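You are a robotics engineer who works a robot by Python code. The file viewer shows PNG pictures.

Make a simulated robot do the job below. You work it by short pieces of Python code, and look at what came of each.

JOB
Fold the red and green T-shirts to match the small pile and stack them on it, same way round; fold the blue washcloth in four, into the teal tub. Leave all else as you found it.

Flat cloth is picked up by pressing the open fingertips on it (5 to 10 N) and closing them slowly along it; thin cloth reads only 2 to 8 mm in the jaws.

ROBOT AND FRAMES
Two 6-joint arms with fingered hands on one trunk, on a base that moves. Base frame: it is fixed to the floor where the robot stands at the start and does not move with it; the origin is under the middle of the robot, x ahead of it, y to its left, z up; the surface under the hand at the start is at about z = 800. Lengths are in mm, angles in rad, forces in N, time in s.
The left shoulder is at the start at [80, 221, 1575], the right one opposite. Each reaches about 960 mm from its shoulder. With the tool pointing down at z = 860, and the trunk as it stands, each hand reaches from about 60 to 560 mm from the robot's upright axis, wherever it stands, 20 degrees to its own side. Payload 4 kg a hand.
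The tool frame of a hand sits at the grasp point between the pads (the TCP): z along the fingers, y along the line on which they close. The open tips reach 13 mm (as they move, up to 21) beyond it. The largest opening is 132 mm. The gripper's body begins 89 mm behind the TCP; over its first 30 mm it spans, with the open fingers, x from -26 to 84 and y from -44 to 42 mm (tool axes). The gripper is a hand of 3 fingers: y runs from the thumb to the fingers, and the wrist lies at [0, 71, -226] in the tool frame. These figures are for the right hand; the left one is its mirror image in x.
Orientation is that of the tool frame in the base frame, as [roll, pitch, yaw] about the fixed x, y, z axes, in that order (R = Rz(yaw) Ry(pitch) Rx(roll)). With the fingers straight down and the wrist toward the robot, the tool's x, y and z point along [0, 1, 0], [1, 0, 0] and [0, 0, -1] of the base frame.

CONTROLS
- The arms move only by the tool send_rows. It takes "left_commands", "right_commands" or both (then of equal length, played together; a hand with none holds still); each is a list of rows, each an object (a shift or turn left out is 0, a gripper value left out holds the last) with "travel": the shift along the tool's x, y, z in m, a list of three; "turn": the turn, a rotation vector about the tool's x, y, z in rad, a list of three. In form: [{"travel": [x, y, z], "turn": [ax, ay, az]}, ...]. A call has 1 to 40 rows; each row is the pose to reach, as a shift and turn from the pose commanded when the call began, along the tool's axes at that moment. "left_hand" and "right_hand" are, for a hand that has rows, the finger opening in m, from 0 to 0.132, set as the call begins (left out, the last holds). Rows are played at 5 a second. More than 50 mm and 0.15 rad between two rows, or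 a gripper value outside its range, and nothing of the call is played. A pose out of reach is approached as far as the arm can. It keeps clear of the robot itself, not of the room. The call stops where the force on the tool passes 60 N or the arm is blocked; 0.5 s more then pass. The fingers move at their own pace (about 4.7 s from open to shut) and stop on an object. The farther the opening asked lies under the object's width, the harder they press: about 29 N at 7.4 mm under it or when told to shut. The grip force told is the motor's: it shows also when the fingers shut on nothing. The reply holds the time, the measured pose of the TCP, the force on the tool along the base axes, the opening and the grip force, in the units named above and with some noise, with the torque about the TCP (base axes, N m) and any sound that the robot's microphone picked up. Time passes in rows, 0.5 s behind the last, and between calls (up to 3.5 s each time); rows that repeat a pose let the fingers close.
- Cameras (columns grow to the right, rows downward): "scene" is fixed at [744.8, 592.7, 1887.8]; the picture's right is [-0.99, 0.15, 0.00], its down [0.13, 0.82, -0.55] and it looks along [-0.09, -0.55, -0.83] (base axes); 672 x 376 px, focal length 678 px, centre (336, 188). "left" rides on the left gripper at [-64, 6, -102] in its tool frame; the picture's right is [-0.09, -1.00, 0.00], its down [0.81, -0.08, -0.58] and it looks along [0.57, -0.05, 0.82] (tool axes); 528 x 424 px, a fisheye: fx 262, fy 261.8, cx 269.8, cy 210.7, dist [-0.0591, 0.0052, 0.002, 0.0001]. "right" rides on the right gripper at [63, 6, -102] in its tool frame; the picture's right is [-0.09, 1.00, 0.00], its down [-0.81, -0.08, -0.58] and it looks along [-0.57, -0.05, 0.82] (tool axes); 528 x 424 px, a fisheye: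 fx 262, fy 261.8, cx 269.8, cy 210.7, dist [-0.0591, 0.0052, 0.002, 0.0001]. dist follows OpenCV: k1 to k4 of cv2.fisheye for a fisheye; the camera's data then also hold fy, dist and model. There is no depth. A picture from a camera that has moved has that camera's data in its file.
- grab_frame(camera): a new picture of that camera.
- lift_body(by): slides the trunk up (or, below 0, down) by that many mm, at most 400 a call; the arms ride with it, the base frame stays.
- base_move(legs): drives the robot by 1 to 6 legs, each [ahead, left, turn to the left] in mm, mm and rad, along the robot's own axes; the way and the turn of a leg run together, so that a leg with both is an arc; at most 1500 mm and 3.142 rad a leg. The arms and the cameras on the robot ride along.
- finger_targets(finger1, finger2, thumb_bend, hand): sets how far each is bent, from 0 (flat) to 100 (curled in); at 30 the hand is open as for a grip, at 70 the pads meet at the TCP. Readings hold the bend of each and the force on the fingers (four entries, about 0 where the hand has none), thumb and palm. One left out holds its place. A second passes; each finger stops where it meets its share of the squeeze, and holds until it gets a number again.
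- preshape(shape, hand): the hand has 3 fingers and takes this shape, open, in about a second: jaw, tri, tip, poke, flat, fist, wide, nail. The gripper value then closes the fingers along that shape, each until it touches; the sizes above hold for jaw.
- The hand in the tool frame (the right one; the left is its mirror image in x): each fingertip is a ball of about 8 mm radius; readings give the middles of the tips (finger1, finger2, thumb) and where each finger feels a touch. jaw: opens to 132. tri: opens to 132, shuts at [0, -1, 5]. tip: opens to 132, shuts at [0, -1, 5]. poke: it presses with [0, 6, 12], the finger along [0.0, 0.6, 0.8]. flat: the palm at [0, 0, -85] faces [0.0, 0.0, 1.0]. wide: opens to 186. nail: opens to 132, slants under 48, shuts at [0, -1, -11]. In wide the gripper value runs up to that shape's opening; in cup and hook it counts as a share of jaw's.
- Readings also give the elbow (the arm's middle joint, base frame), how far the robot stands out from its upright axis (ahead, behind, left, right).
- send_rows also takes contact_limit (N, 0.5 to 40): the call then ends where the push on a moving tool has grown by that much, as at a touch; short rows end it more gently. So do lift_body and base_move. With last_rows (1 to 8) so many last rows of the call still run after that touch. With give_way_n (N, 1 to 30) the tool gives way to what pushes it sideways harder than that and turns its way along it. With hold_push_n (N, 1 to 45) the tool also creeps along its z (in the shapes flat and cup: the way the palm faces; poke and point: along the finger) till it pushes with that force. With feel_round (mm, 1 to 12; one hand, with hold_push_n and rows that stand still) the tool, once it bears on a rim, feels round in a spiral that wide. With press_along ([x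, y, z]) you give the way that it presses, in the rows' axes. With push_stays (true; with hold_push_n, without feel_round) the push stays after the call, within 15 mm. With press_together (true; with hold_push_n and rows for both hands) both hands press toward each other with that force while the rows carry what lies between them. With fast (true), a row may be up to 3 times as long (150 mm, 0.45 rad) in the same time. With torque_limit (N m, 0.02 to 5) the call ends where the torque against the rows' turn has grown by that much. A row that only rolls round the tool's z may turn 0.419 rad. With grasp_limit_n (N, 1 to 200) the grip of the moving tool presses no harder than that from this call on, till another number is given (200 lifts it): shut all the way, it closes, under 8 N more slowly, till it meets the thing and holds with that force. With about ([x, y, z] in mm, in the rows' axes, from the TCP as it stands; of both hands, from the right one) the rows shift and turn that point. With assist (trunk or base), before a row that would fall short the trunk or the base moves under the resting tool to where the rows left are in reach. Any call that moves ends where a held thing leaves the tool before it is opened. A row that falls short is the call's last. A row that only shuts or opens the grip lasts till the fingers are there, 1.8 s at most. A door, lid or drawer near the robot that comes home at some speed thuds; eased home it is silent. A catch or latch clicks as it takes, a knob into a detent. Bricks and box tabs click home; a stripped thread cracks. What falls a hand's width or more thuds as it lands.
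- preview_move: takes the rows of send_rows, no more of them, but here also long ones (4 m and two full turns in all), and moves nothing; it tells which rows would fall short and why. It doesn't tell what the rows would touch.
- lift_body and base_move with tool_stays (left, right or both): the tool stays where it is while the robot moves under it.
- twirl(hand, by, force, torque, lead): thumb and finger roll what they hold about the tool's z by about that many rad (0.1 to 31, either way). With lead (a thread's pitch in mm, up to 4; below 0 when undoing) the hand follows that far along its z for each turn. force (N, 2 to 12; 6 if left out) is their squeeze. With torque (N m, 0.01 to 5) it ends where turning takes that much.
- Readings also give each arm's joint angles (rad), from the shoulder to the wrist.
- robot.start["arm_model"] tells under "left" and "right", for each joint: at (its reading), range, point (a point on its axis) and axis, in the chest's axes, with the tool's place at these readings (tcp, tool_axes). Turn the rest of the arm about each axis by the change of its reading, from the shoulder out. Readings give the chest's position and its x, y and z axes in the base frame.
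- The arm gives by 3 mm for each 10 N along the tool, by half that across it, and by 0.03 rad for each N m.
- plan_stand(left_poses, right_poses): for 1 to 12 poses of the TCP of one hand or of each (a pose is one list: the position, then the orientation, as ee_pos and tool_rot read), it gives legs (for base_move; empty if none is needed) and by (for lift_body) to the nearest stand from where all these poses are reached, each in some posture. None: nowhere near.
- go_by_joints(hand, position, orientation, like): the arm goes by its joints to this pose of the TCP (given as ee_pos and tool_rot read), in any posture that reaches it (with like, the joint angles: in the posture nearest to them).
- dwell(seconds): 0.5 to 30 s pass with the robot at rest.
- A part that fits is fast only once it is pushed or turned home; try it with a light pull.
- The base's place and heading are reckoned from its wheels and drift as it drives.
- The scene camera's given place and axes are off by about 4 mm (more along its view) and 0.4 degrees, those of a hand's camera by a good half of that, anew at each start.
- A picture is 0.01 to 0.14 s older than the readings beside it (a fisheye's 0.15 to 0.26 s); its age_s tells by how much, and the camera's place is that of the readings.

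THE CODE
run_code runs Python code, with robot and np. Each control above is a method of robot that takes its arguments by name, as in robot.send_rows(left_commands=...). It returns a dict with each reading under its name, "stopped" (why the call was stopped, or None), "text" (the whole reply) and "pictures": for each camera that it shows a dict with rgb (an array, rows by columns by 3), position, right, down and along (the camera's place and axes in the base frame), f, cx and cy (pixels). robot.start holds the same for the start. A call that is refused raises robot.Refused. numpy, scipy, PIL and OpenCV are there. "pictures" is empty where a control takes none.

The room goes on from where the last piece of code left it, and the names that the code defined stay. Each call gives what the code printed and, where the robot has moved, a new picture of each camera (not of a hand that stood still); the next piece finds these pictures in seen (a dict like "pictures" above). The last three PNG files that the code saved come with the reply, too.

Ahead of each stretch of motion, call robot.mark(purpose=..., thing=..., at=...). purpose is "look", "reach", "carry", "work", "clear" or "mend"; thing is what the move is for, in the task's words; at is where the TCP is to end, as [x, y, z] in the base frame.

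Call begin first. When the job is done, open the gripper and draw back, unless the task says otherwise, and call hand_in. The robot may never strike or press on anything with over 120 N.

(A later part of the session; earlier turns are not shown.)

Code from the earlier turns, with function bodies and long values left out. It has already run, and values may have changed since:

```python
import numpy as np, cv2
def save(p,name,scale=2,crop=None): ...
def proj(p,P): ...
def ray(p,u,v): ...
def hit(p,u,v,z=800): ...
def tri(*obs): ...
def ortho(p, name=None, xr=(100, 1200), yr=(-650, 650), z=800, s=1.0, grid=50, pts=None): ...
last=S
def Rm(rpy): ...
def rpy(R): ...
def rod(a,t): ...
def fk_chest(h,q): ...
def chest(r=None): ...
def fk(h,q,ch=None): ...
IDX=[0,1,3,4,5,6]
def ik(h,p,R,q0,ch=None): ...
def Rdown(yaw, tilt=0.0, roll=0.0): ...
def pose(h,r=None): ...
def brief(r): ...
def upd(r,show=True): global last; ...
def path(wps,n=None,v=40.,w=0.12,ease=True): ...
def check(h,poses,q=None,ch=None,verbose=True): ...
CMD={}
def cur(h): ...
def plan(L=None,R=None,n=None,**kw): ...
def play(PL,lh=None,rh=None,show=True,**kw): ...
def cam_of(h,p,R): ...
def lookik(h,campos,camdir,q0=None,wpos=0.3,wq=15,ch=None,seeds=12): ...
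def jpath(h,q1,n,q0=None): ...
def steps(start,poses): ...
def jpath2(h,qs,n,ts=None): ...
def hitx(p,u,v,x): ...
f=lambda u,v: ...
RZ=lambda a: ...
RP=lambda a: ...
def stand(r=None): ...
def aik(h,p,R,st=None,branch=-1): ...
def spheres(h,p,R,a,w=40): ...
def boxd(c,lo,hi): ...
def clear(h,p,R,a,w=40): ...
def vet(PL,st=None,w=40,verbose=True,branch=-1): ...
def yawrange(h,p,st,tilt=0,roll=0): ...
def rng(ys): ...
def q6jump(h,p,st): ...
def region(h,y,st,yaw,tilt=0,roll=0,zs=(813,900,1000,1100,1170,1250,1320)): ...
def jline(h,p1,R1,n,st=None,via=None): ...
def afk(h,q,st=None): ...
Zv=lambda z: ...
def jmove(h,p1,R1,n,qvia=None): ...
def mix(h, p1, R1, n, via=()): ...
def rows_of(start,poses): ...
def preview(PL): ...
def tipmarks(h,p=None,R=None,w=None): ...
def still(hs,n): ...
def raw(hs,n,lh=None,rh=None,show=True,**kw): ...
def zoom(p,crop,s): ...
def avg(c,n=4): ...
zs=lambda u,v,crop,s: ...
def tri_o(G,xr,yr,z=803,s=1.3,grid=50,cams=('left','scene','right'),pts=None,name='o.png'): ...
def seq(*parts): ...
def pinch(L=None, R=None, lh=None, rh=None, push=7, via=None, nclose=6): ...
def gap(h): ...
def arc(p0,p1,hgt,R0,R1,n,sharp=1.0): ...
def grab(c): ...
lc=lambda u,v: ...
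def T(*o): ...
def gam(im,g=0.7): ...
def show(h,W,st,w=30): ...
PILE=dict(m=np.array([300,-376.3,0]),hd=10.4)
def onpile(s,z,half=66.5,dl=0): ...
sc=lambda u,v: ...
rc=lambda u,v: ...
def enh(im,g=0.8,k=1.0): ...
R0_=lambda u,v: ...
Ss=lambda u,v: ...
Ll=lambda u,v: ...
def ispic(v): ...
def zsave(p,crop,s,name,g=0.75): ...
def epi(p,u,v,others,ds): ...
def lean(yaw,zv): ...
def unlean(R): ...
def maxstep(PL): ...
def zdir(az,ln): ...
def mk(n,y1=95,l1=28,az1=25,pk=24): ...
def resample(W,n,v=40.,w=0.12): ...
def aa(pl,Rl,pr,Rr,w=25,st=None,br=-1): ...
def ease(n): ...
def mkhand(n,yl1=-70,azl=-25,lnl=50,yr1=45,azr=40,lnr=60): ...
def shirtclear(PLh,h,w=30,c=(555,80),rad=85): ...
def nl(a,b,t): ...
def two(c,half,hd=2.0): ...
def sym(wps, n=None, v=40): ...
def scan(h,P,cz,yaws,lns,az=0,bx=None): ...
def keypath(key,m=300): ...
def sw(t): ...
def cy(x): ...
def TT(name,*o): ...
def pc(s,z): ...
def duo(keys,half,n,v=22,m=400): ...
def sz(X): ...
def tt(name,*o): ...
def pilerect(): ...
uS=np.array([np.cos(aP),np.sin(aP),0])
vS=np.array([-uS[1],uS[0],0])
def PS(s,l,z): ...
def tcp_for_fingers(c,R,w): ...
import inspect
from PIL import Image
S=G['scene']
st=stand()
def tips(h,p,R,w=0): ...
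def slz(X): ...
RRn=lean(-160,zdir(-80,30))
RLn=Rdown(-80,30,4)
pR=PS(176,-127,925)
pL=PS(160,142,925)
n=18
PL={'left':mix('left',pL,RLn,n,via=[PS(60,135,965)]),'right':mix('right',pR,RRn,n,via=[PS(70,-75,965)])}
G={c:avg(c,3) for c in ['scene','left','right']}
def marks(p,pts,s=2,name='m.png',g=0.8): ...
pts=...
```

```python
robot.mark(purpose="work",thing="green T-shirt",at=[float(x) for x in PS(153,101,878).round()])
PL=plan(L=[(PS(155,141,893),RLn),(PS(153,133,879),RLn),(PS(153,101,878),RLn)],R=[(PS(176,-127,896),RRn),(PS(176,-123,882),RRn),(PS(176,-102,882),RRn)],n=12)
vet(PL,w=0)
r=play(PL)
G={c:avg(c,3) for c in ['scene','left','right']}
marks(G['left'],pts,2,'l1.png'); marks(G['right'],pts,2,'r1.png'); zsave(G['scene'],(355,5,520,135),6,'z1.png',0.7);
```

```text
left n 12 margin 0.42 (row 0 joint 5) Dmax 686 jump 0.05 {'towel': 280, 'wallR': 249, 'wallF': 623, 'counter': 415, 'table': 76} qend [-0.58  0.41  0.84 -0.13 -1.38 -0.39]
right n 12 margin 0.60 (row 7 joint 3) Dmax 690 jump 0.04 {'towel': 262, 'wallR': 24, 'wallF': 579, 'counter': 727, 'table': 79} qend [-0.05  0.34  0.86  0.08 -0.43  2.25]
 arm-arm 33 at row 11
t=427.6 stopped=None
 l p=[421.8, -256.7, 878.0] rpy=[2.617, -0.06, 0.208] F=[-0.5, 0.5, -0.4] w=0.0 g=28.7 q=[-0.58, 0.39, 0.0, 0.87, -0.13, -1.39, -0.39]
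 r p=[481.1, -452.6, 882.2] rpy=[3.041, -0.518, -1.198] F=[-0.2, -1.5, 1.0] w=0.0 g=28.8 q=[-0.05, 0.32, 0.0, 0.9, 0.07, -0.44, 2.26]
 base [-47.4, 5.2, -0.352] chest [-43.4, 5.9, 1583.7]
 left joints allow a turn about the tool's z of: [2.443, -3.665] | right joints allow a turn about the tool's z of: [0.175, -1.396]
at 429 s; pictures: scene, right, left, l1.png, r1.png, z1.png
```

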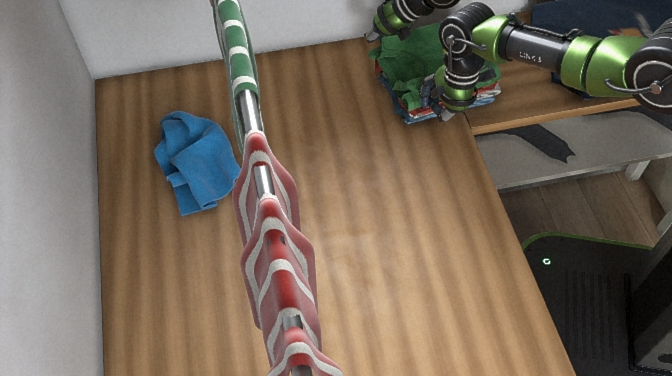

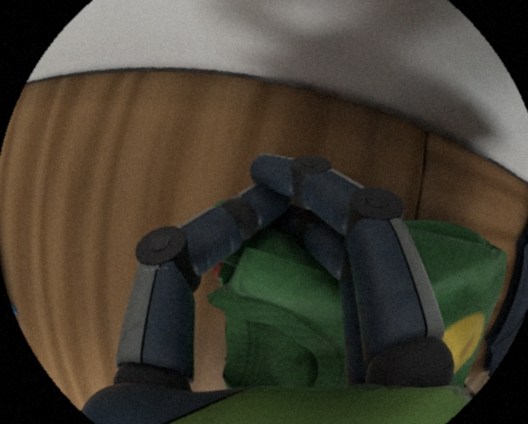

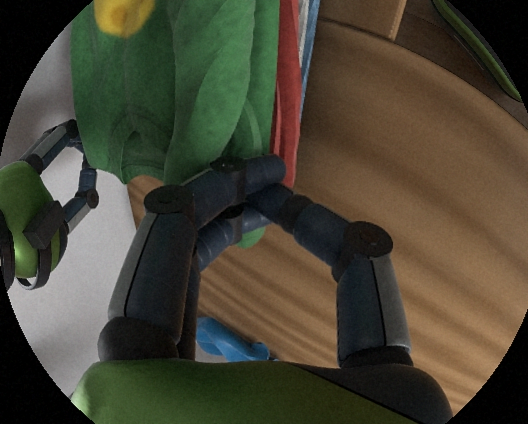

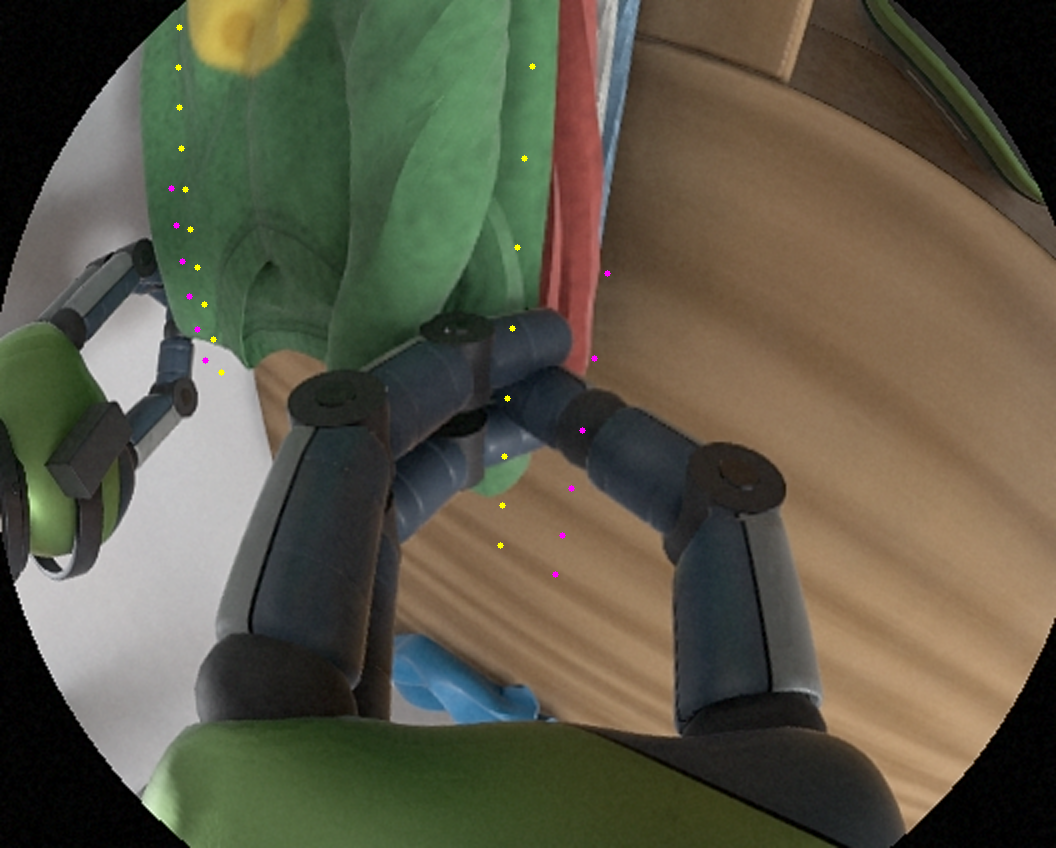

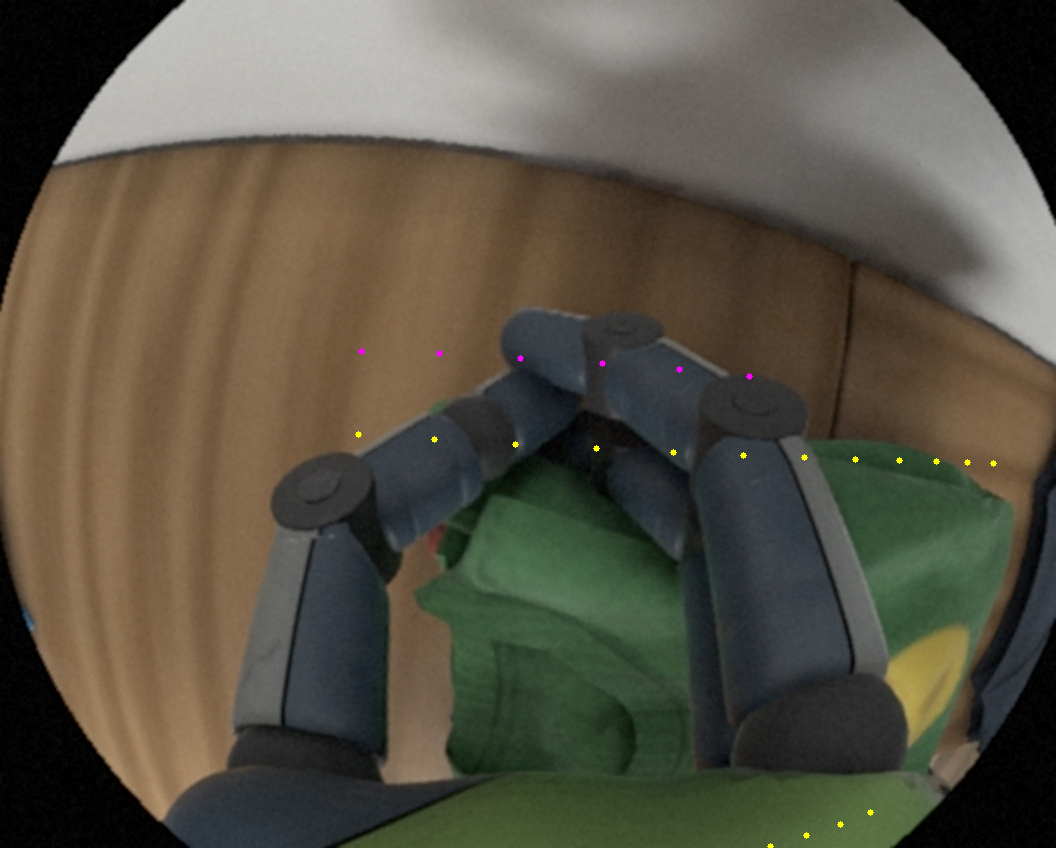

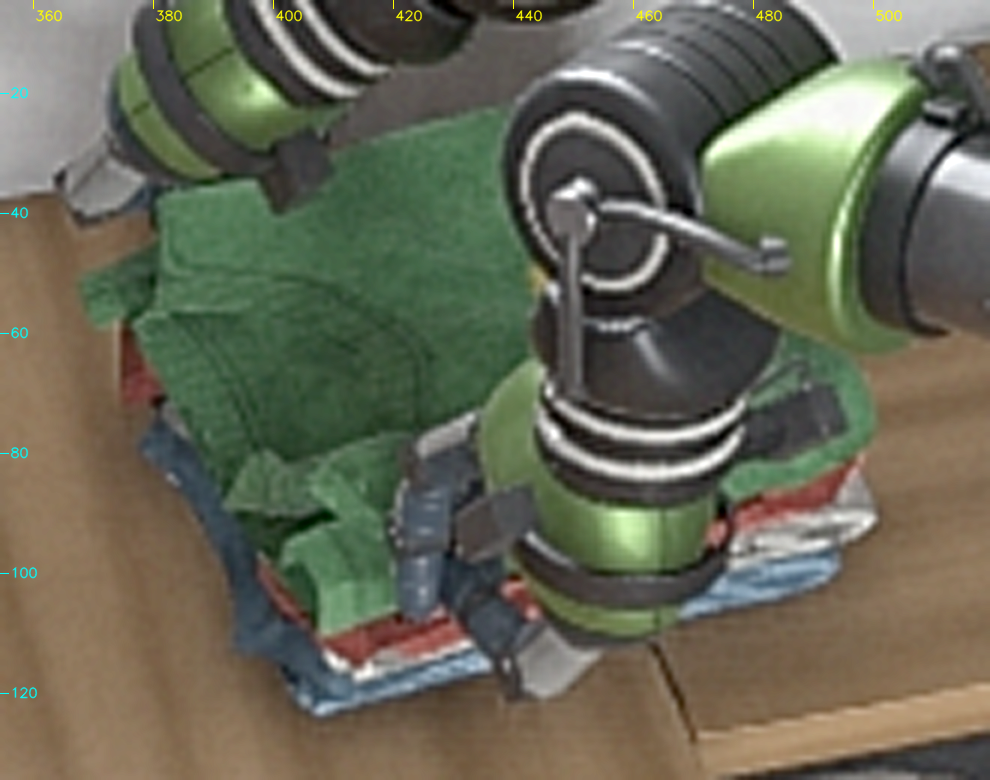

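```python
st=stand(); B0=np.array(last['robot x, y, heading']); B1=np.array([260,-50,0.])
def rel2world(p,R,Bfrom,Bto):
    # pose as it is with the base at Bfrom -> the pose with the base at Bto (arm unchanged)
    Q=RZ(Bto[2]-Bfrom[2]); p=np.array(p,float)
    return Q@(p-np.array([Bfrom[0],Bfrom[1],0]))+np.array([Bto[0],Bto[1],0]),Q@R
for azR,lnR in ((-20,38),(-25,35),(25,38)):
    HL=(np.array([840,-120,935.]),lean(-150,zdir(-35,38))); HR=(np.array([890,-270,935.]),lean(-158,zdir(azR,lnR)))
    cL=rel2world(*HL,B1,B0); cR=rel2world(*HR,B1,B0); print(azR,lnR,cL[0].round(),cR[0].round())
    for cz in (1584,1530,1480,1430,1380):
        s2=(st[0],st[1],cz,st[3]); show('left',[cL],s2,36); show('right',[cR],s2,36)
    s2=(261,-50,1380,0); show('left',[HL],s2,36); show('right',[HR],s2,36); print('aa',aa(*HL,*HR,36,s2),aa(*cL,*cR,36,st))
```

```text
-20 38 [ 473. -260.  935.] [ 468. -419.  935.]
  l [ 473. -260.  935.] mg 0.95 j3 D 643 q [-0.65  0.16  1.15 -1.18 -0.72 -1.02] el [ 155.  106. 1220.] W [ 327. -164. 1094.] {}
  r [ 468. -419.  935.] mg 1.07 j3 D 623 q [-0.04  0.03  1.27  1.07 -0.08  1.6 ] el [  -4. -242. 1210.] W [ 300. -338. 1080.] {}
  l [ 473. -260.  935.] mg 1.17 j3 D 603 q [-0.65  0.11  1.37 -1.02 -0.8  -1.25] el [ 146.  120. 1162.] W [ 327. -164. 1094.] {}
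  r [ 468. -419.  935.] mg 0.66 j6 D 580 q [-0.04 -0.02  1.48  0.34 -0.22  2.34] el [ -21. -237. 1154.] W [ 300. -338. 1080.] {}
  l [ 473. -260.  935.] mg 1.03 j3 D 568 q [-0.65  0.1   1.54 -0.91 -0.89 -1.41] el [ 142.  126. 1110.] W [ 327. -164. 1094.] {}
  r [ 468. -419.  935.] mg 0.52 j6 D 542 q [-0.04 -0.04  1.65  0.2  -0.37  2.48] el [ -27. -234. 1104.] W [ 300. -338. 1080.] {}
  l [ 473. -260.  935.] mg 0.88 j3 D 536 q [-0.65  0.1   1.68 -0.82 -0.98 -1.55] el [ 143.  125. 1061.] W [ 327. -164. 1094.] {}
  r [ 468. -419.  935.] mg 0.46 j6 D 507 q [-0.04 -0.04  1.8   0.15 -0.51  2.54] el [ -27. -234. 1054.] W [ 300. -338. 1080.] {}
  l [ 473. -260.  935.] mg 0.76 j3 D 506 q [-0.65  0.12  1.8  -0.76 -1.08 -1.67] el [ 147.  118. 1012.] W [ 327. -164. 1094.] {}
  r [ 468. -419.  935.] mg 0.43 j6 D 474 q [-0.04 -0.02  1.92  0.12 -0.65  2.57] el [ -20. -237. 1004.] W [ 300. -338. 1080.] {}
  l [ 840. -120.  935.] mg 0.77 j3 D 506 q [-0.64  0.12  1.8  -0.76 -1.07 -1.67] el [ 402.  121. 1013.] W [ 670.  -79. 1094.] {'towel': 30}
  r [ 890. -270.  935.] mg 0.42 j6 D 476 q [-0.05 -0.01  1.91  0.11 -0.65  2.58] el [ 369. -269. 1005.] W [ 704. -253. 1080.] {'towel': 26}
aa 53.35336526978341 53.353365269783325
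-25 35 [ 473. -260.  935.] [ 468. -419.  935.]
  l [ 473. -260.  935.] mg 0.95 j3 D 643 q [-0.65  0.16  1.15 -1.18 -0.72 -1.02] el [ 155.  106. 1220.] W [ 327. -164. 1094.] {}
  r [ 468. -419.  935.] mg 0.56 j6 D 620 q [-0.06  0.05  1.28  0.22 -0.15  2.45] el [   3. -243. 1211.] W [ 312. -335. 1092.] {}
  l [ 473. -260.  935.] mg 1.17 j3 D 603 q [-0.65  0.11  1.37 -1.02 -0.8  -1.25] el [ 146.  120. 1162.] W [ 327. -164. 1094.] {}
  r [ 468. -419.  935.] mg 0.44 j6 D 578 q [-0.06  0.    1.49  0.1  -0.31  2.56] el [ -12. -238. 1155.] W [ 312. -335. 1092.] {}
  l [ 473. -260.  935.] mg 1.03 j3 D 568 q [-0.65  0.1   1.54 -0.91 -0.89 -1.41] el [ 142.  126. 1110.] W [ 327. -164. 1094.] {}
  r [ 468. -419.  935.] mg 0.41 j6 D 542 q [-0.06 -0.01  1.66  0.07 -0.46  2.6 ] el [ -17. -237. 1105.] W [ 312. -335. 1092.] {}
  l [ 473. -260.  935.] mg 0.88 j3 D 536 q [-0.65  0.1   1.68 -0.82 -0.98 -1.55] el [ 143.  125. 1061.] W [ 327. -164. 1094.] {}
  r [ 468. -419.  935.] mg 0.39 j6 D 507 q [-0.06 -0.01  1.8   0.05 -0.61  2.61] el [ -16. -237. 1055.] W [ 312. -335. 1092.] {}
  l [ 473. -260.  935.] mg 0.76 j3 D 506 q [-0.65  0.12  1.8  -0.76 -1.08 -1.67] el [ 147.  118. 1012.] W [ 327. -164. 1094.] {}
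  r [ 468. -419.  935.] mg 0.38 j6 D 475 q [-0.06  0.02  1.92  0.05 -0.75  2.63] el [  -7. -240. 1006.] W [ 312. -335. 1092.] {}
  l [ 840. -120.  935.] mg 0.77 j3 D 506 q [-0.64  0.12  1.8  -0.76 -1.07 -1.67] el [ 402.  121. 1013.] W [ 670.  -79. 1094.] {'towel': 30}
  r [ 890. -270.  935.] mg 0.37 j6 D 477 q [-0.07  0.03  1.91  0.04 -0.75  2.63] el [ 383. -268. 1006.] W [ 715. -246. 1092.] {'towel': 11}
aa 48.125258879740244 48.12525887974019
25 38 [ 473. -260.  935.] [ 468. -419.  935.]
  l [ 473. -260.  935.] mg 0.95 j3 D 643 q [-0.65  0.16  1.15 -1.18 -0.72 -1.02] el [ 155.  106. 1220.] W [ 327. -164. 1094.] {}
  r [ 468. -419.  935.] mg 0.96 j3 D 641 q [ 0.21  0.09  1.16  1.67 -0.6   1.34] el [  10. -265. 1214.] W [ 274. -431. 1069.] {'wallR': 20}
  l [ 473. -260.  935.] mg 1.17 j3 D 603 q [-0.65  0.11  1.37 -1.02 -0.8  -1.25] el [ 146.  120. 1162.] W [ 327. -164. 1094.] {}
  r [ 468. -419.  935.] mg 1.17 j3 D 599 q [ 0.21  0.03  1.39  1.41 -0.61  1.65] el [  -8. -254. 1156.] W [ 274. -431. 1069.] {'wallR': 20}
  l [ 473. -260.  935.] mg 1.03 j3 D 568 q [-0.65  0.1   1.54 -0.91 -0.89 -1.41] el [ 142.  126. 1110.] W [ 327. -164. 1094.] {}
  r [ 468. -419.  935.] mg 1.00 j3 D 561 q [ 0.21  0.01  1.57  1.21 -0.65  1.9 ] el [ -16. -249. 1105.] W [ 274. -431. 1069.] {'wallR': 20}
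  l [ 473. -260.  935.] mg 0.88 j3 D 536 q [-0.65  0.1   1.68 -0.82 -0.98 -1.55] el [ 143.  125. 1061.] W [ 327. -164. 1094.] {}
  r [ 468. -419.  935.] mg 0.85 j3 D 526 q [ 0.21  0.    1.72  1.04 -0.71  2.11] el [ -17. -248. 1055.] W [ 274. -431. 1069.] {'wallR': 20}
  l [ 473. -260.  935.] mg 0.76 j3 D 506 q [-0.65  0.12  1.8  -0.76 -1.08 -1.67] el [ 147.  118. 1012.] W [ 327. -164. 1094.] {}
  r [ 468. -419.  935.] mg 0.71 j6 D 493 q [ 0.21  0.02  1.85  0.91 -0.79  2.29] el [ -12. -251. 1006.] W [ 274. -431. 1069.] {'wallR': 20}
  l [ 840. -120.  935.] mg 0.77 j3 D 506 q [-0.64  0.12  1.8  -0.76 -1.07 -1.67] el [ 402.  121. 1013.] W [ 670.  -79. 1094.] {'towel': 30}
  r [ 890. -270.  935.] mg 0.71 j6 D 495 q [ 0.2   0.02  1.84  0.91 -0.78  2.29] el [ 381. -280. 1006.] W [ 712. -349. 1069.] {'towel': 35}
aa 122.33990083632418 122.33990083632412
at 429 s; pictures: none, as the robot has not moved
```

```python
HL=(np.array([835,-115,930.]),lean(-150,zdir(-25,41))); HR=(np.array([880,-265,930.]),lean(-158,zdir(12,41)))
cL=rel2world(*HL,B1,B0); cR=rel2world(*HR,B1,B0)
# first outward, clear of the cloth, then up and round
a=plan(L=[(PS(153,122,882),RLn),(PS(155,133,905),RLn)],R=[(PS(176,-117,886),RRn),(PS(176,-120,912),RRn)],n=5,ease=False)
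keep=dict(CMD)
CMD['left']=a['left'][-1]; CMD['right']=a['right'][-1]
n=14
b={'left':mix('left',*cL,n,via=[PS(175,128,928)]),'right':mix('right',*cR,n,via=[PS(174,-100,932)])}
CMD.update(keep)
PL={h:a[h]+b[h] for h in a}
vet(PL,w=20); print(maxstep(PL))
for h in PL:
    for p,R in PL[h][::2]:
        print(h[0],slz(p),'low tip z %.0f'%(min(t[2] for t in tips(h,p,R,30))-8),'cam',(p+R@np.array([63*(1 if h=='right' else -1),6,-105])).round(),aik(h,p,R)['q'].round(2)[IDX])
```

```text
left n 19 margin 0.48 (row 4 joint 5) Dmax 678 jump 0.11 {'towel': 284, 'wallR': 251, 'wallF': 591, 'counter': 395, 'table': 80} qend [-0.71  0.16  1.09 -1.4  -0.81 -0.83]
right n 19 margin 0.64 (row 0 joint 3) Dmax 685 jump 0.17 {'towel': 267, 'wallR': 17, 'wallF': 571, 'counter': 692, 'table': 80} qend [ 0.14  0.02  1.2   1.91 -0.49  1.  ]
 arm-arm 53 at row 0
{'left': (np.float64(11.5), 0.145), 'right': (np.float64(11.2), 0.076)}
l [152.6 111.9 878.9] low tip z 855 cam [ 343. -214.  969.] [-0.57  0.36  0.91 -0.13 -1.4  -0.4 ]
l [153.7 125.9 885.4] low tip z 862 cam [ 342. -200.  975.] [-0.55  0.31  1.01 -0.13 -1.45 -0.43]
l [155. 133. 905.] low tip z 882 cam [ 342. -193.  995.] [-0.54  0.27  1.12 -0.13 -1.52 -0.44]
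l [159.7 132.  912.8] low tip z 890 cam [ 339. -188.  994.] [-0.59  0.24  1.18 -0.26 -1.5  -0.47]
l [167.1 130.2 922.9] low tip z 902 cam [ 339. -179.  990.] [-0.64  0.2   1.23 -0.46 -1.43 -0.53]
l [174.8 128.1 928. ] low tip z 910 cam [ 346. -168.  983.] [-0.68  0.17  1.25 -0.65 -1.33 -0.61]
l [182.3 123.5 928.9] low tip z 912 cam [ 359. -157.  974.] [-0.71  0.15  1.22 -0.85 -1.21 -0.68]
l [189.3 114.8 929.6] low tip z 908 cam [ 377. -152.  970.] [-0.72  0.15  1.18 -1.05 -1.07 -0.74]
l [196.  103.3 929.9] low tip z 905 cam [ 399. -151.  970.] [-0.72  0.15  1.12 -1.26 -0.92 -0.8 ]
l [200.3  94.8 930. ] low tip z 903 cam [ 414. -154.  973.] [-0.71  0.16  1.09 -1.4  -0.81 -0.83]
r [ 176.  -112.2  883.4] low tip z 867 cam [ 489. -463. 1006.] [-0.04  0.35  0.84  0.11 -0.43  2.21]
r [ 176.  -118.7  892.1] low tip z 876 cam [ 490. -470. 1015.] [-0.02  0.35  0.88  0.12 -0.46  2.19]
r [ 176. -120.  912.] low tip z 896 cam [ 490. -471. 1034.] [-0.02  0.32  0.99  0.11 -0.54  2.2 ]
r [ 175.8 -115.3  919.5] low tip z 902 cam [ 484. -477. 1042.] [ 0.02  0.29  1.06  0.29 -0.6   2.07]
r [ 175.  -107.2  929. ] low tip z 910 cam [ 473. -483. 1049.] [ 0.07  0.24  1.15  0.54 -0.65  1.92]
r [173.7 -98.2 932. ] low tip z 911 cam [ 458. -487. 1047.] [ 0.12  0.2   1.19  0.78 -0.65  1.78]
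r [171.7 -88.3 931.9] low tip z 908 cam [ 441. -486. 1040.] [ 0.15  0.15  1.21  1.04 -0.63  1.62]
r [168.9 -77.3 931.6] low tip z 906 cam [ 421. -482. 1031.] [ 0.17  0.1   1.21  1.32 -0.58  1.43]
r [165.4 -65.4 930.9] low tip z 904 cam [ 401. -472. 1020.] [ 0.16  0.05  1.2   1.65 -0.52  1.19]
r [162.8 -57.2 930. ] low tip z 902 cam [ 387. -464. 1013.] [ 0.14  0.02  1.2   1.91 -0.49  1.  ]
at 429 s; pictures: none, as the robot has not moved
```

```python
HL=(np.array([835,-115,945.]),lean(-150,zdir(-25,43))); HR=(np.array([880,-265,945.]),lean(-158,zdir(10,43)))
cL=rel2world(*HL,B1,B0); cR=rel2world(*HR,B1,B0)
CMD['left']=a['left'][-1]; CMD['right']=a['right'][-1]
n=15
b={'left':mix('left',*cL,n,via=[PS(175,130,938)]),'right':mix('right',*cR,n,via=[PS(174,-104,942)])}
CMD.update(keep)
PL={h:a[h]+b[h] for h in a}
ok=vet(PL,w=0); print(maxstep(PL))
for cz in (1410,):
    for t in np.linspace(0.4,1,7):
        Bt=B0+(B1-B0)*t; s2=(Bt[0],Bt[1],cz,Bt[2])
        print(round(t,1),[ (h,round(clear(h,*rel2world(*c,B0,Bt),aik(h,*rel2world(*c,B0,Bt),s2),0)[0]['towel'])) for h,c in (('left',cL),('right',cR))])
if ok:
    robot.mark(purpose="clear",thing="green T-shirt",at=[float(x) for x in cL[0].round()])
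    r=play(PL)
    G={c:avg(c,3) for c in ['scene','left','right']}
    marks(G['left'],pts,2,'l1.png'); marks(G['right'],pts,2,'r1.png'); zsave(G['scene'],(355,5,520,135),6,'z1.png',0.7);
```

```text
left n 20 margin 0.48 (row 4 joint 5) Dmax 678 jump 0.10 {'towel': 284, 'wallR': 254, 'wallF': 600, 'counter': 385, 'table': 80} qend [-0.71  0.13  1.15 -1.41 -0.82 -0.83]
right n 20 margin 0.64 (row 0 joint 3) Dmax 685 jump 0.17 {'towel': 267, 'wallR': 12, 'wallF': 580, 'counter': 688, 'table': 80} qend [ 0.13 -0.01  1.25  1.94 -0.47  0.96]
 arm-arm 53 at row 0
{'left': (np.float64(11.5), 0.134), 'right': (np.float64(11.2), 0.071)}
0.4 [('left', 180), ('right', 187)]
0.5 [('left', 154), ('right', 156)]
0.6 [('left', 127), ('right', 128)]
0.7 [('left', 105), ('right', 101)]
0.8 [('left', 88), ('right', 83)]
0.9 [('left', 77), ('right', 74)]
1.0 [('left', 58), ('right', 54)]
t=433.6 stopped=None
 l p=[468.9, -254.3, 945.3] rpy=[-2.651, -0.592, -1.549] F=[-0.2, 2.3, -0.8] w=0.0 g=5.7 q=[-0.72, 0.12, 0.0, 1.16, -1.4, -0.83, -0.84]
 r p=[459.7, -410.2, 945.5] rpy=[-2.403, -0.14, -1.593] F=[2.0, -2.7, 1.6] w=0.0 g=2.3 q=[0.14, -0.02, 0.0, 1.27, 1.92, -0.48, 0.98]
 base [-47.4, 5.2, -0.352] chest [-44.5, 6.3, 1583.7]
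 left joints allow a turn about the tool's z of: [0.873, -4.887] | right joints allow a turn about the tool's z of: [0.349, -5.411]
at 434 s; pictures: scene, right, left, l1.png, r1.png, z1.png
```

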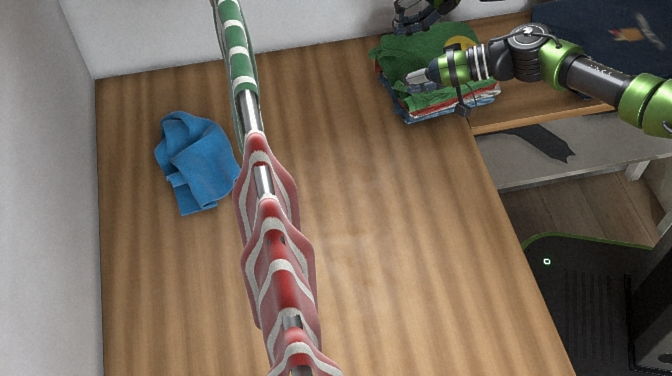

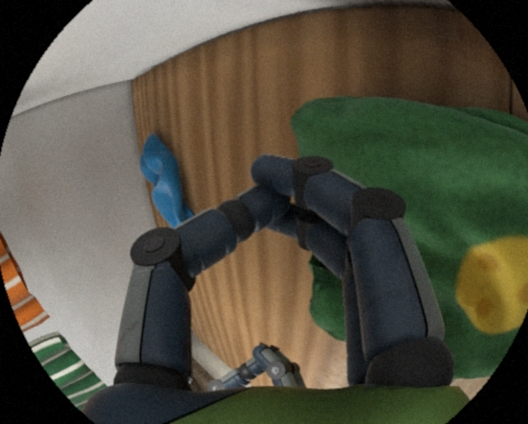

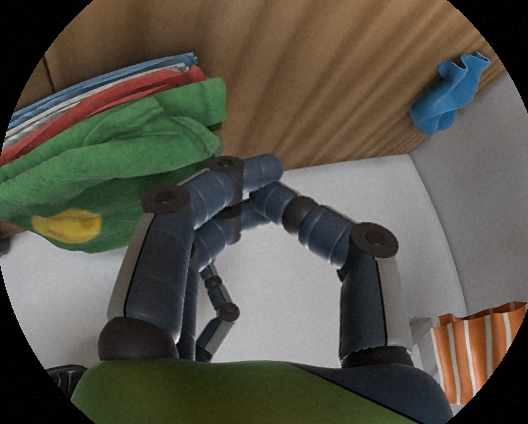

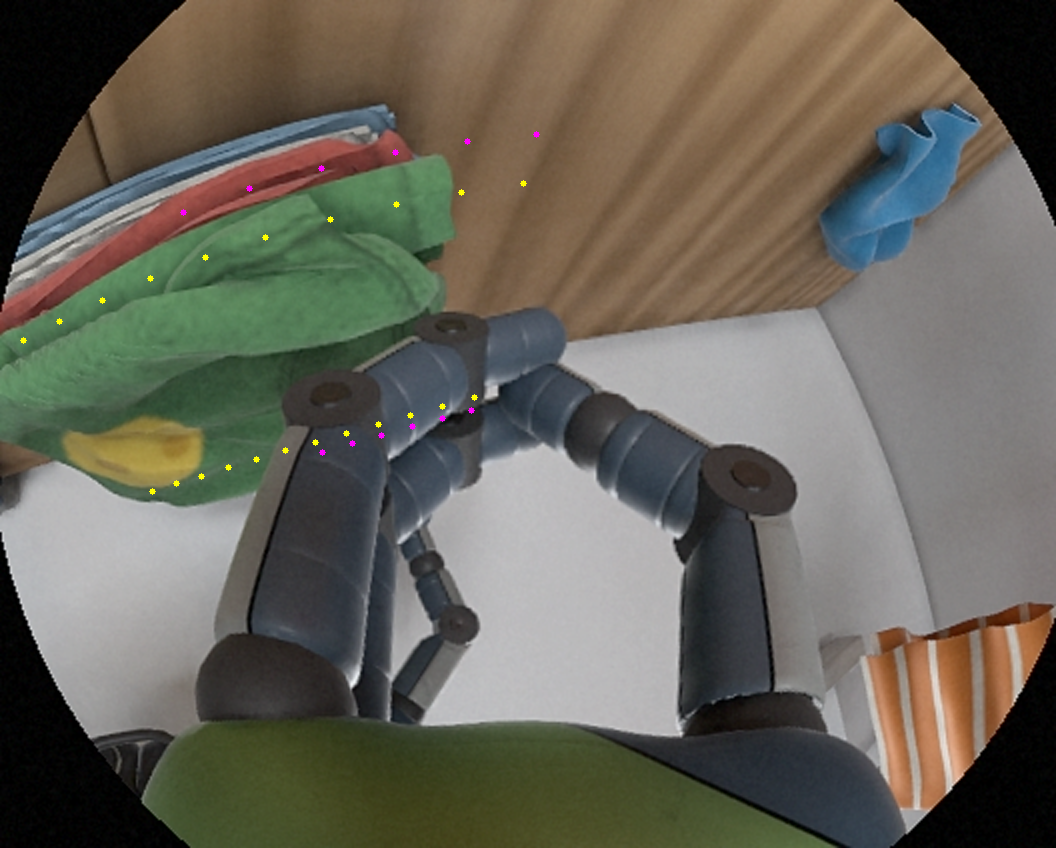

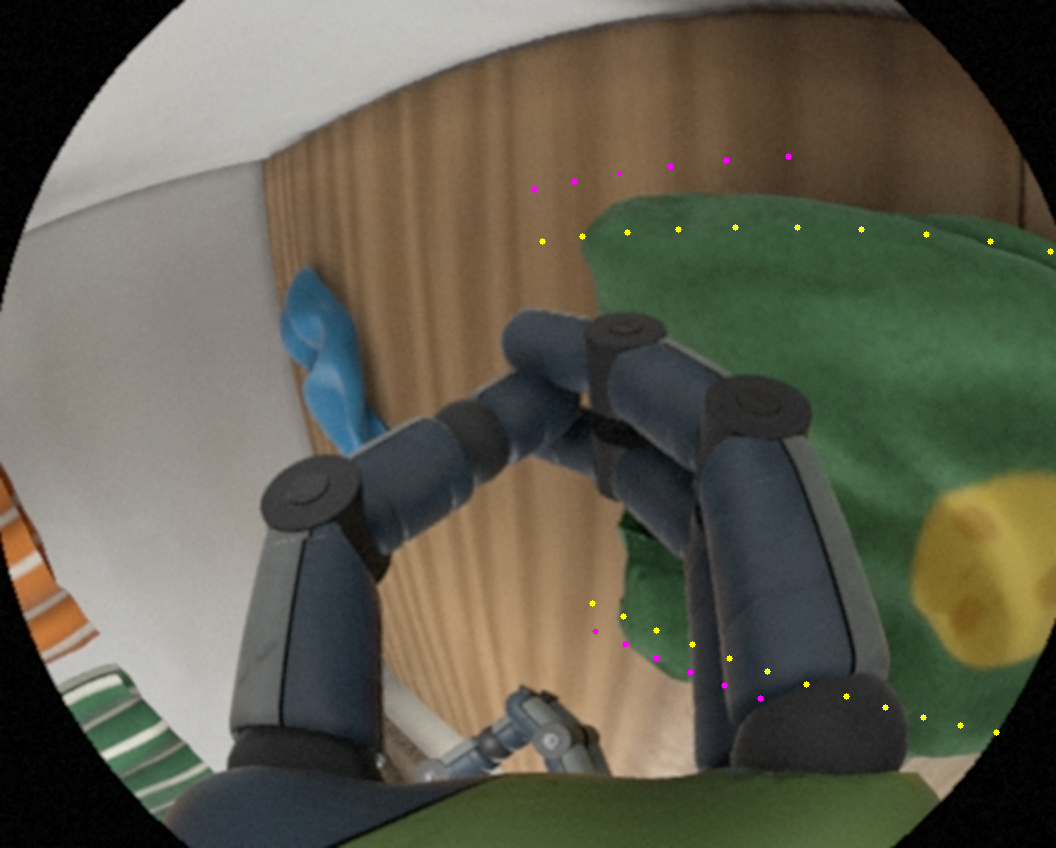

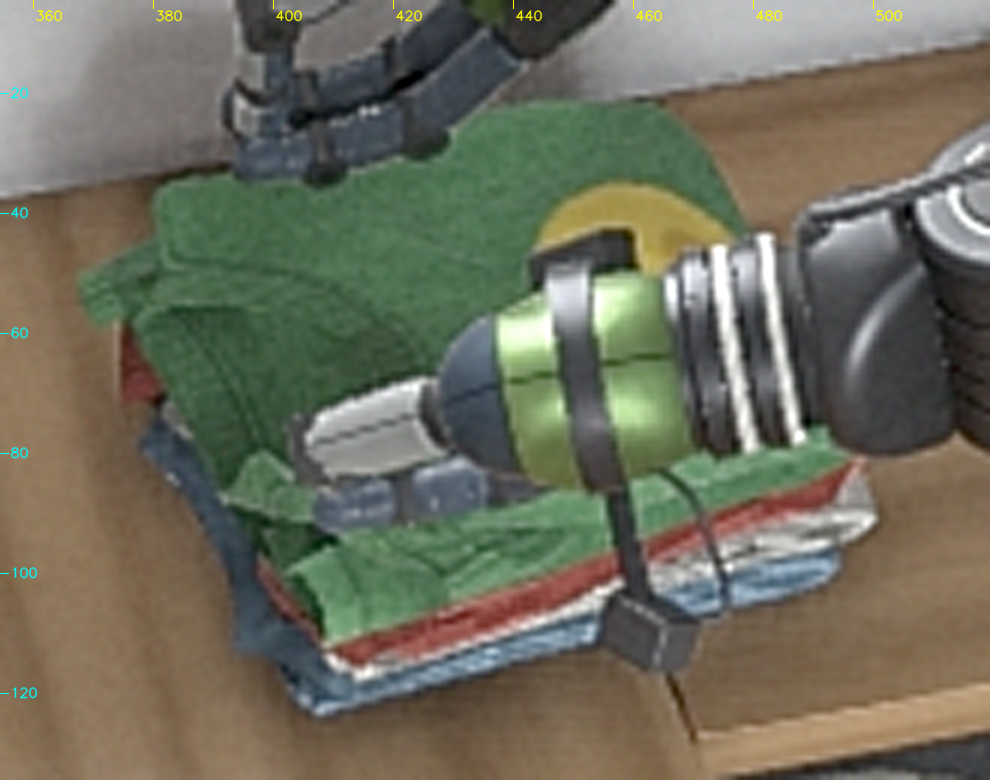

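```python
robot.mark(purpose="reach",thing="blue washcloth",at=[880.,-265.,945.])
r=robot.lift_body(by=-175,tool_stays='both'); upd(r,True); CMD.clear()
if r['stopped'] is None and min(r['left_ee_pos'][2],r['right_ee_pos'][2])>935:
    r=robot.base_move(legs=[[313,0,0.352]]); upd(r,True); CMD.clear()
G={c:avg(c,4) for c in ['scene','left','right']}
zsave(G['left'],(0,0,528,424),2,'l1.png',0.8); zsave(G['right'],(0,0,528,424),2,'r1.png',0.8); zsave(G['scene'],(355,5,520,135),6,'z1.png',0.7);
```

```text
t=437.0 stopped=None
 l p=[469.0, -254.1, 946.1] rpy=[-2.651, -0.593, -1.55] F=[0.4, 1.7, -1.0] w=0.0 g=11.6 q=[-0.72, 0.06, 0.0, 1.76, -1.02, -1.02, -1.46]
 r p=[459.6, -410.2, 946.3] rpy=[-2.401, -0.141, -1.592] F=[1.3, -2.7, 1.9] w=0.0 g=11.5 q=[0.14, -0.1, 0.0, 1.88, 0.96, -0.56, 2.06]
 base [-47.4, 5.2, -0.352] chest [-44.9, 6.7, 1409.6]
t=440.2 stopped=None
 l p=[835.3, -116.2, 945.7] rpy=[-2.651, -0.593, -1.198] F=[-0.9, 1.3, -1.1] w=0.0 g=3.2 q=[-0.72, 0.06, 0.0, 1.75, -1.02, -1.02, -1.46]
 r p=[880.4, -266.2, 945.9] rpy=[-2.401, -0.141, -1.238] F=[2.6, -1.8, 1.9] w=0.0 g=12.0 q=[0.14, -0.1, 0.0, 1.87, 0.96, -0.56, 2.06]
 base [260.1, -46.8, 0.002] chest [262.5, -49.1, 1409.6]
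at 440 s; pictures: scene, right, left, l1.png, r1.png, z1.png
```

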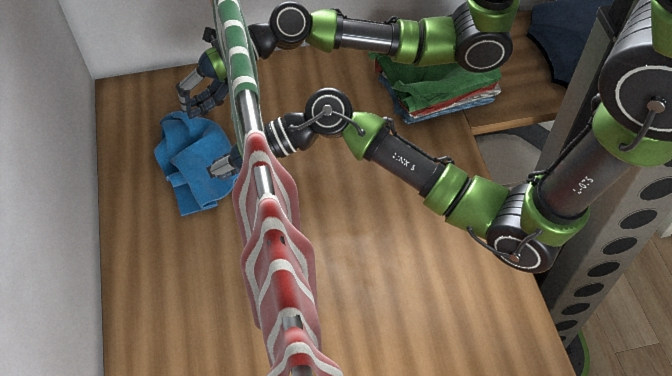

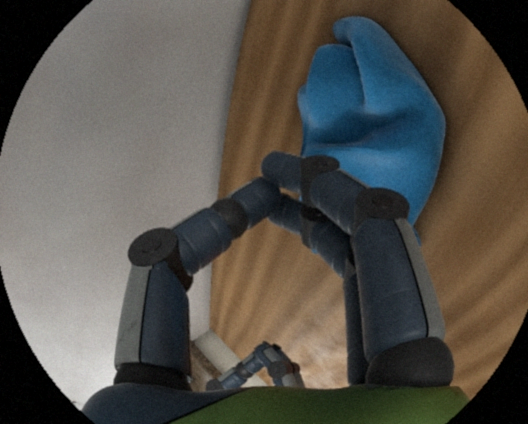

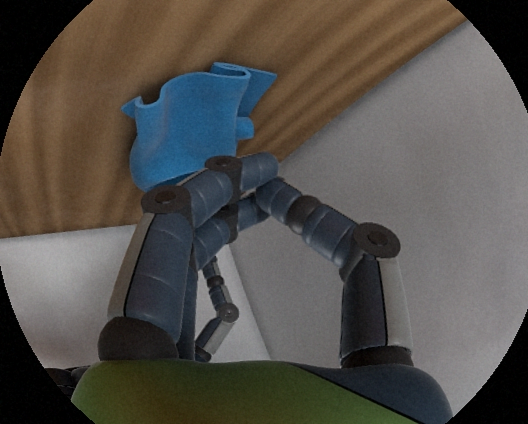

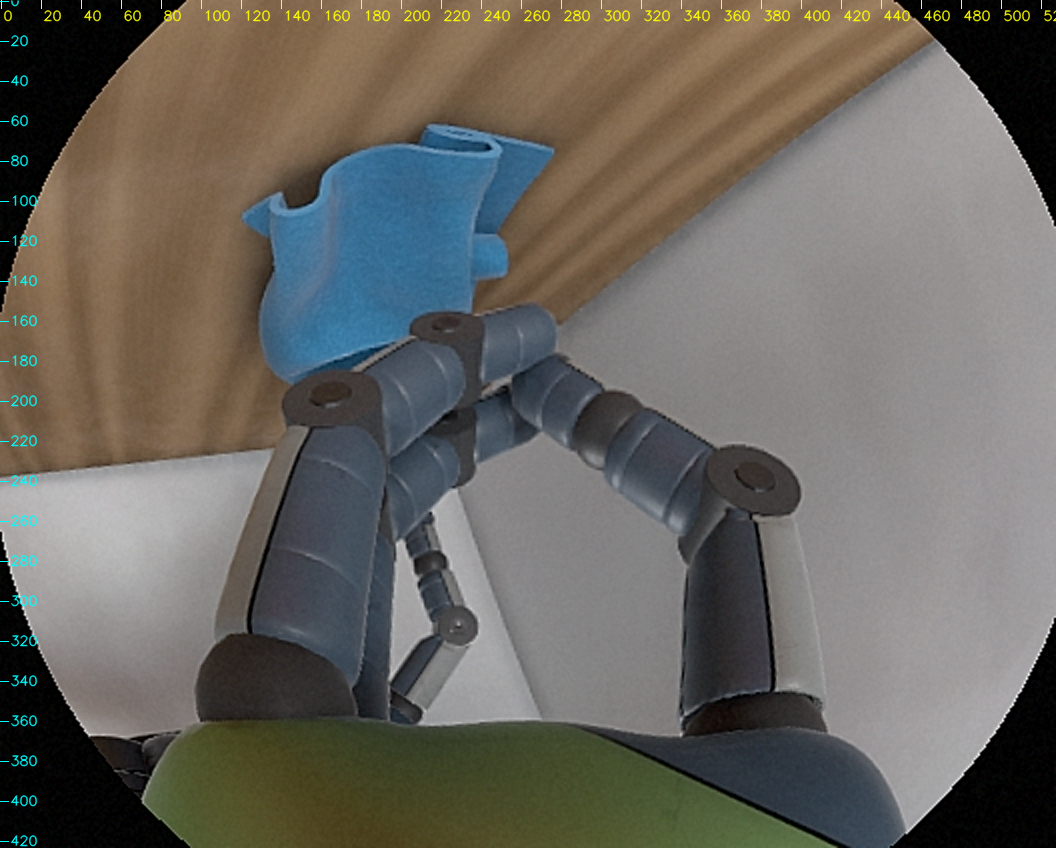

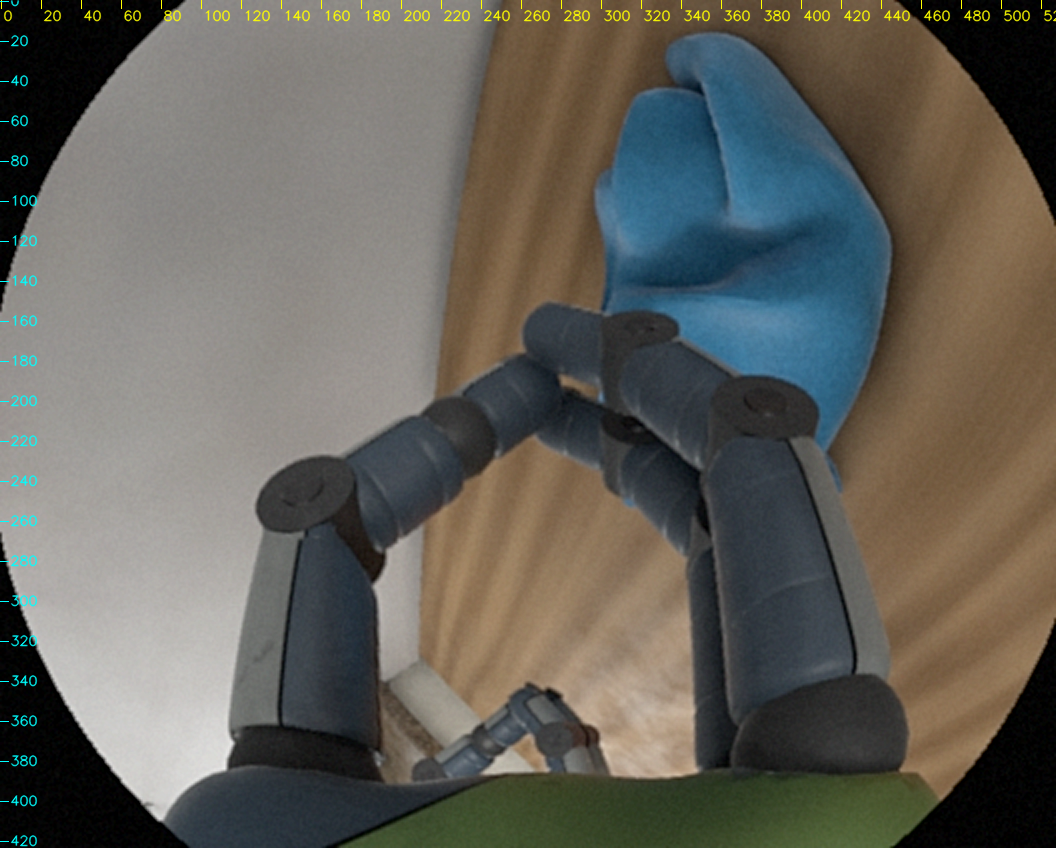

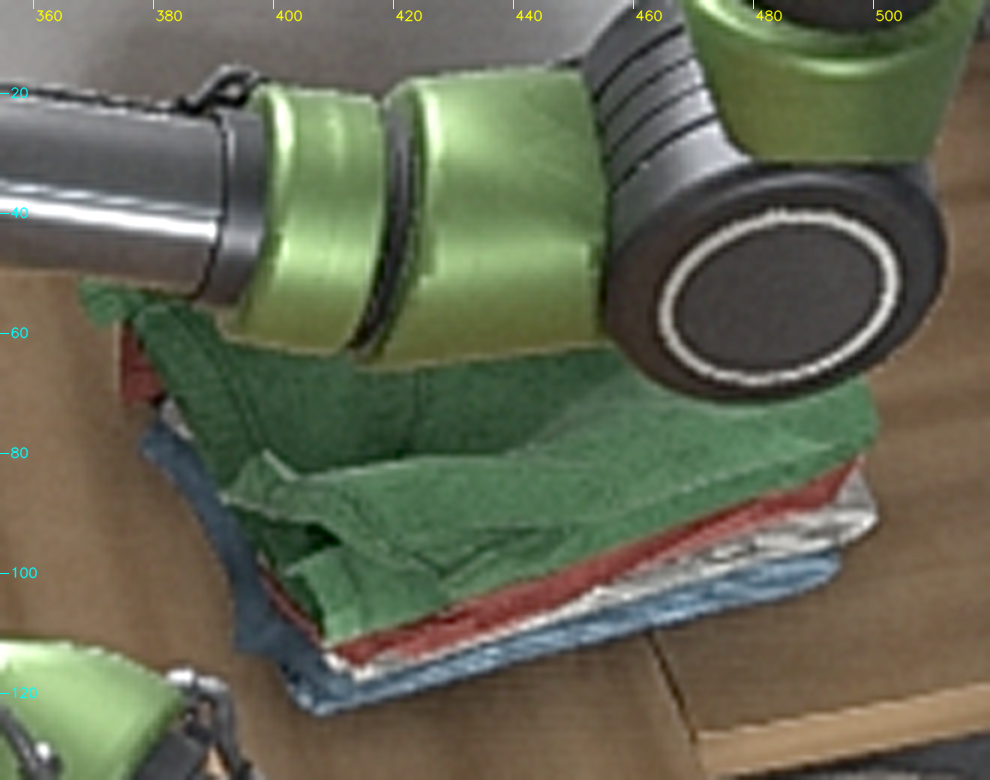

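```python
G={c:avg(c,8) for c in ['scene','left','right']}
zsave(G['left'],(110,50,290,200),6,'l1.png',0.7); zsave(G['right'],(280,0,450,170),6,'r1.png',0.6)
Lc=G['left']; Rc=G['right']
for nm,(u,v,z) in dict(A=(276.5,74.5,803),A2=(212,63,805),D=(120.5,108,803),D2=(138,96,803),pl=(253,127,812)).items():
    print(nm,hit(Lc,u,v,z).round())
print('C right',hit(Rc,297,90,803).round(),hit(Rc,297,100,803).round(),hit(Rc,297,95,815).round(), 'D right',hit(Rc,420,246,803).round())
print('tri A',tri([(Lc,276.5,74.5),(S,180.5,215)]) if False else '')
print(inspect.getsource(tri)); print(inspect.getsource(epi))
tri_o(G,(780,1030),(-390,-70),z=806,s=1.8,grid=50,name='o2.png')
```

```text
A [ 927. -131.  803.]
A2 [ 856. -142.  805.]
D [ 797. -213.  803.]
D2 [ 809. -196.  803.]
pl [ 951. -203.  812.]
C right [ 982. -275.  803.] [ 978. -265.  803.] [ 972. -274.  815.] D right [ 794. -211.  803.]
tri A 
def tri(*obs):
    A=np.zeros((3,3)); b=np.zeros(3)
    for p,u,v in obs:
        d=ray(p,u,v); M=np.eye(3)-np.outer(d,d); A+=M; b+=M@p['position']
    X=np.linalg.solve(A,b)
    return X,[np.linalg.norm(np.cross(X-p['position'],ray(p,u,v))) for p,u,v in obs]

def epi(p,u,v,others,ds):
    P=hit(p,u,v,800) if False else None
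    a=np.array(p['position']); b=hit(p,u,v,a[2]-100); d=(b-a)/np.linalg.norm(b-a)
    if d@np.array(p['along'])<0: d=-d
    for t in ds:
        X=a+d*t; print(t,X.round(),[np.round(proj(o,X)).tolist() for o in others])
at 440 s; pictures: l1.png, r1.png, o2.png
```

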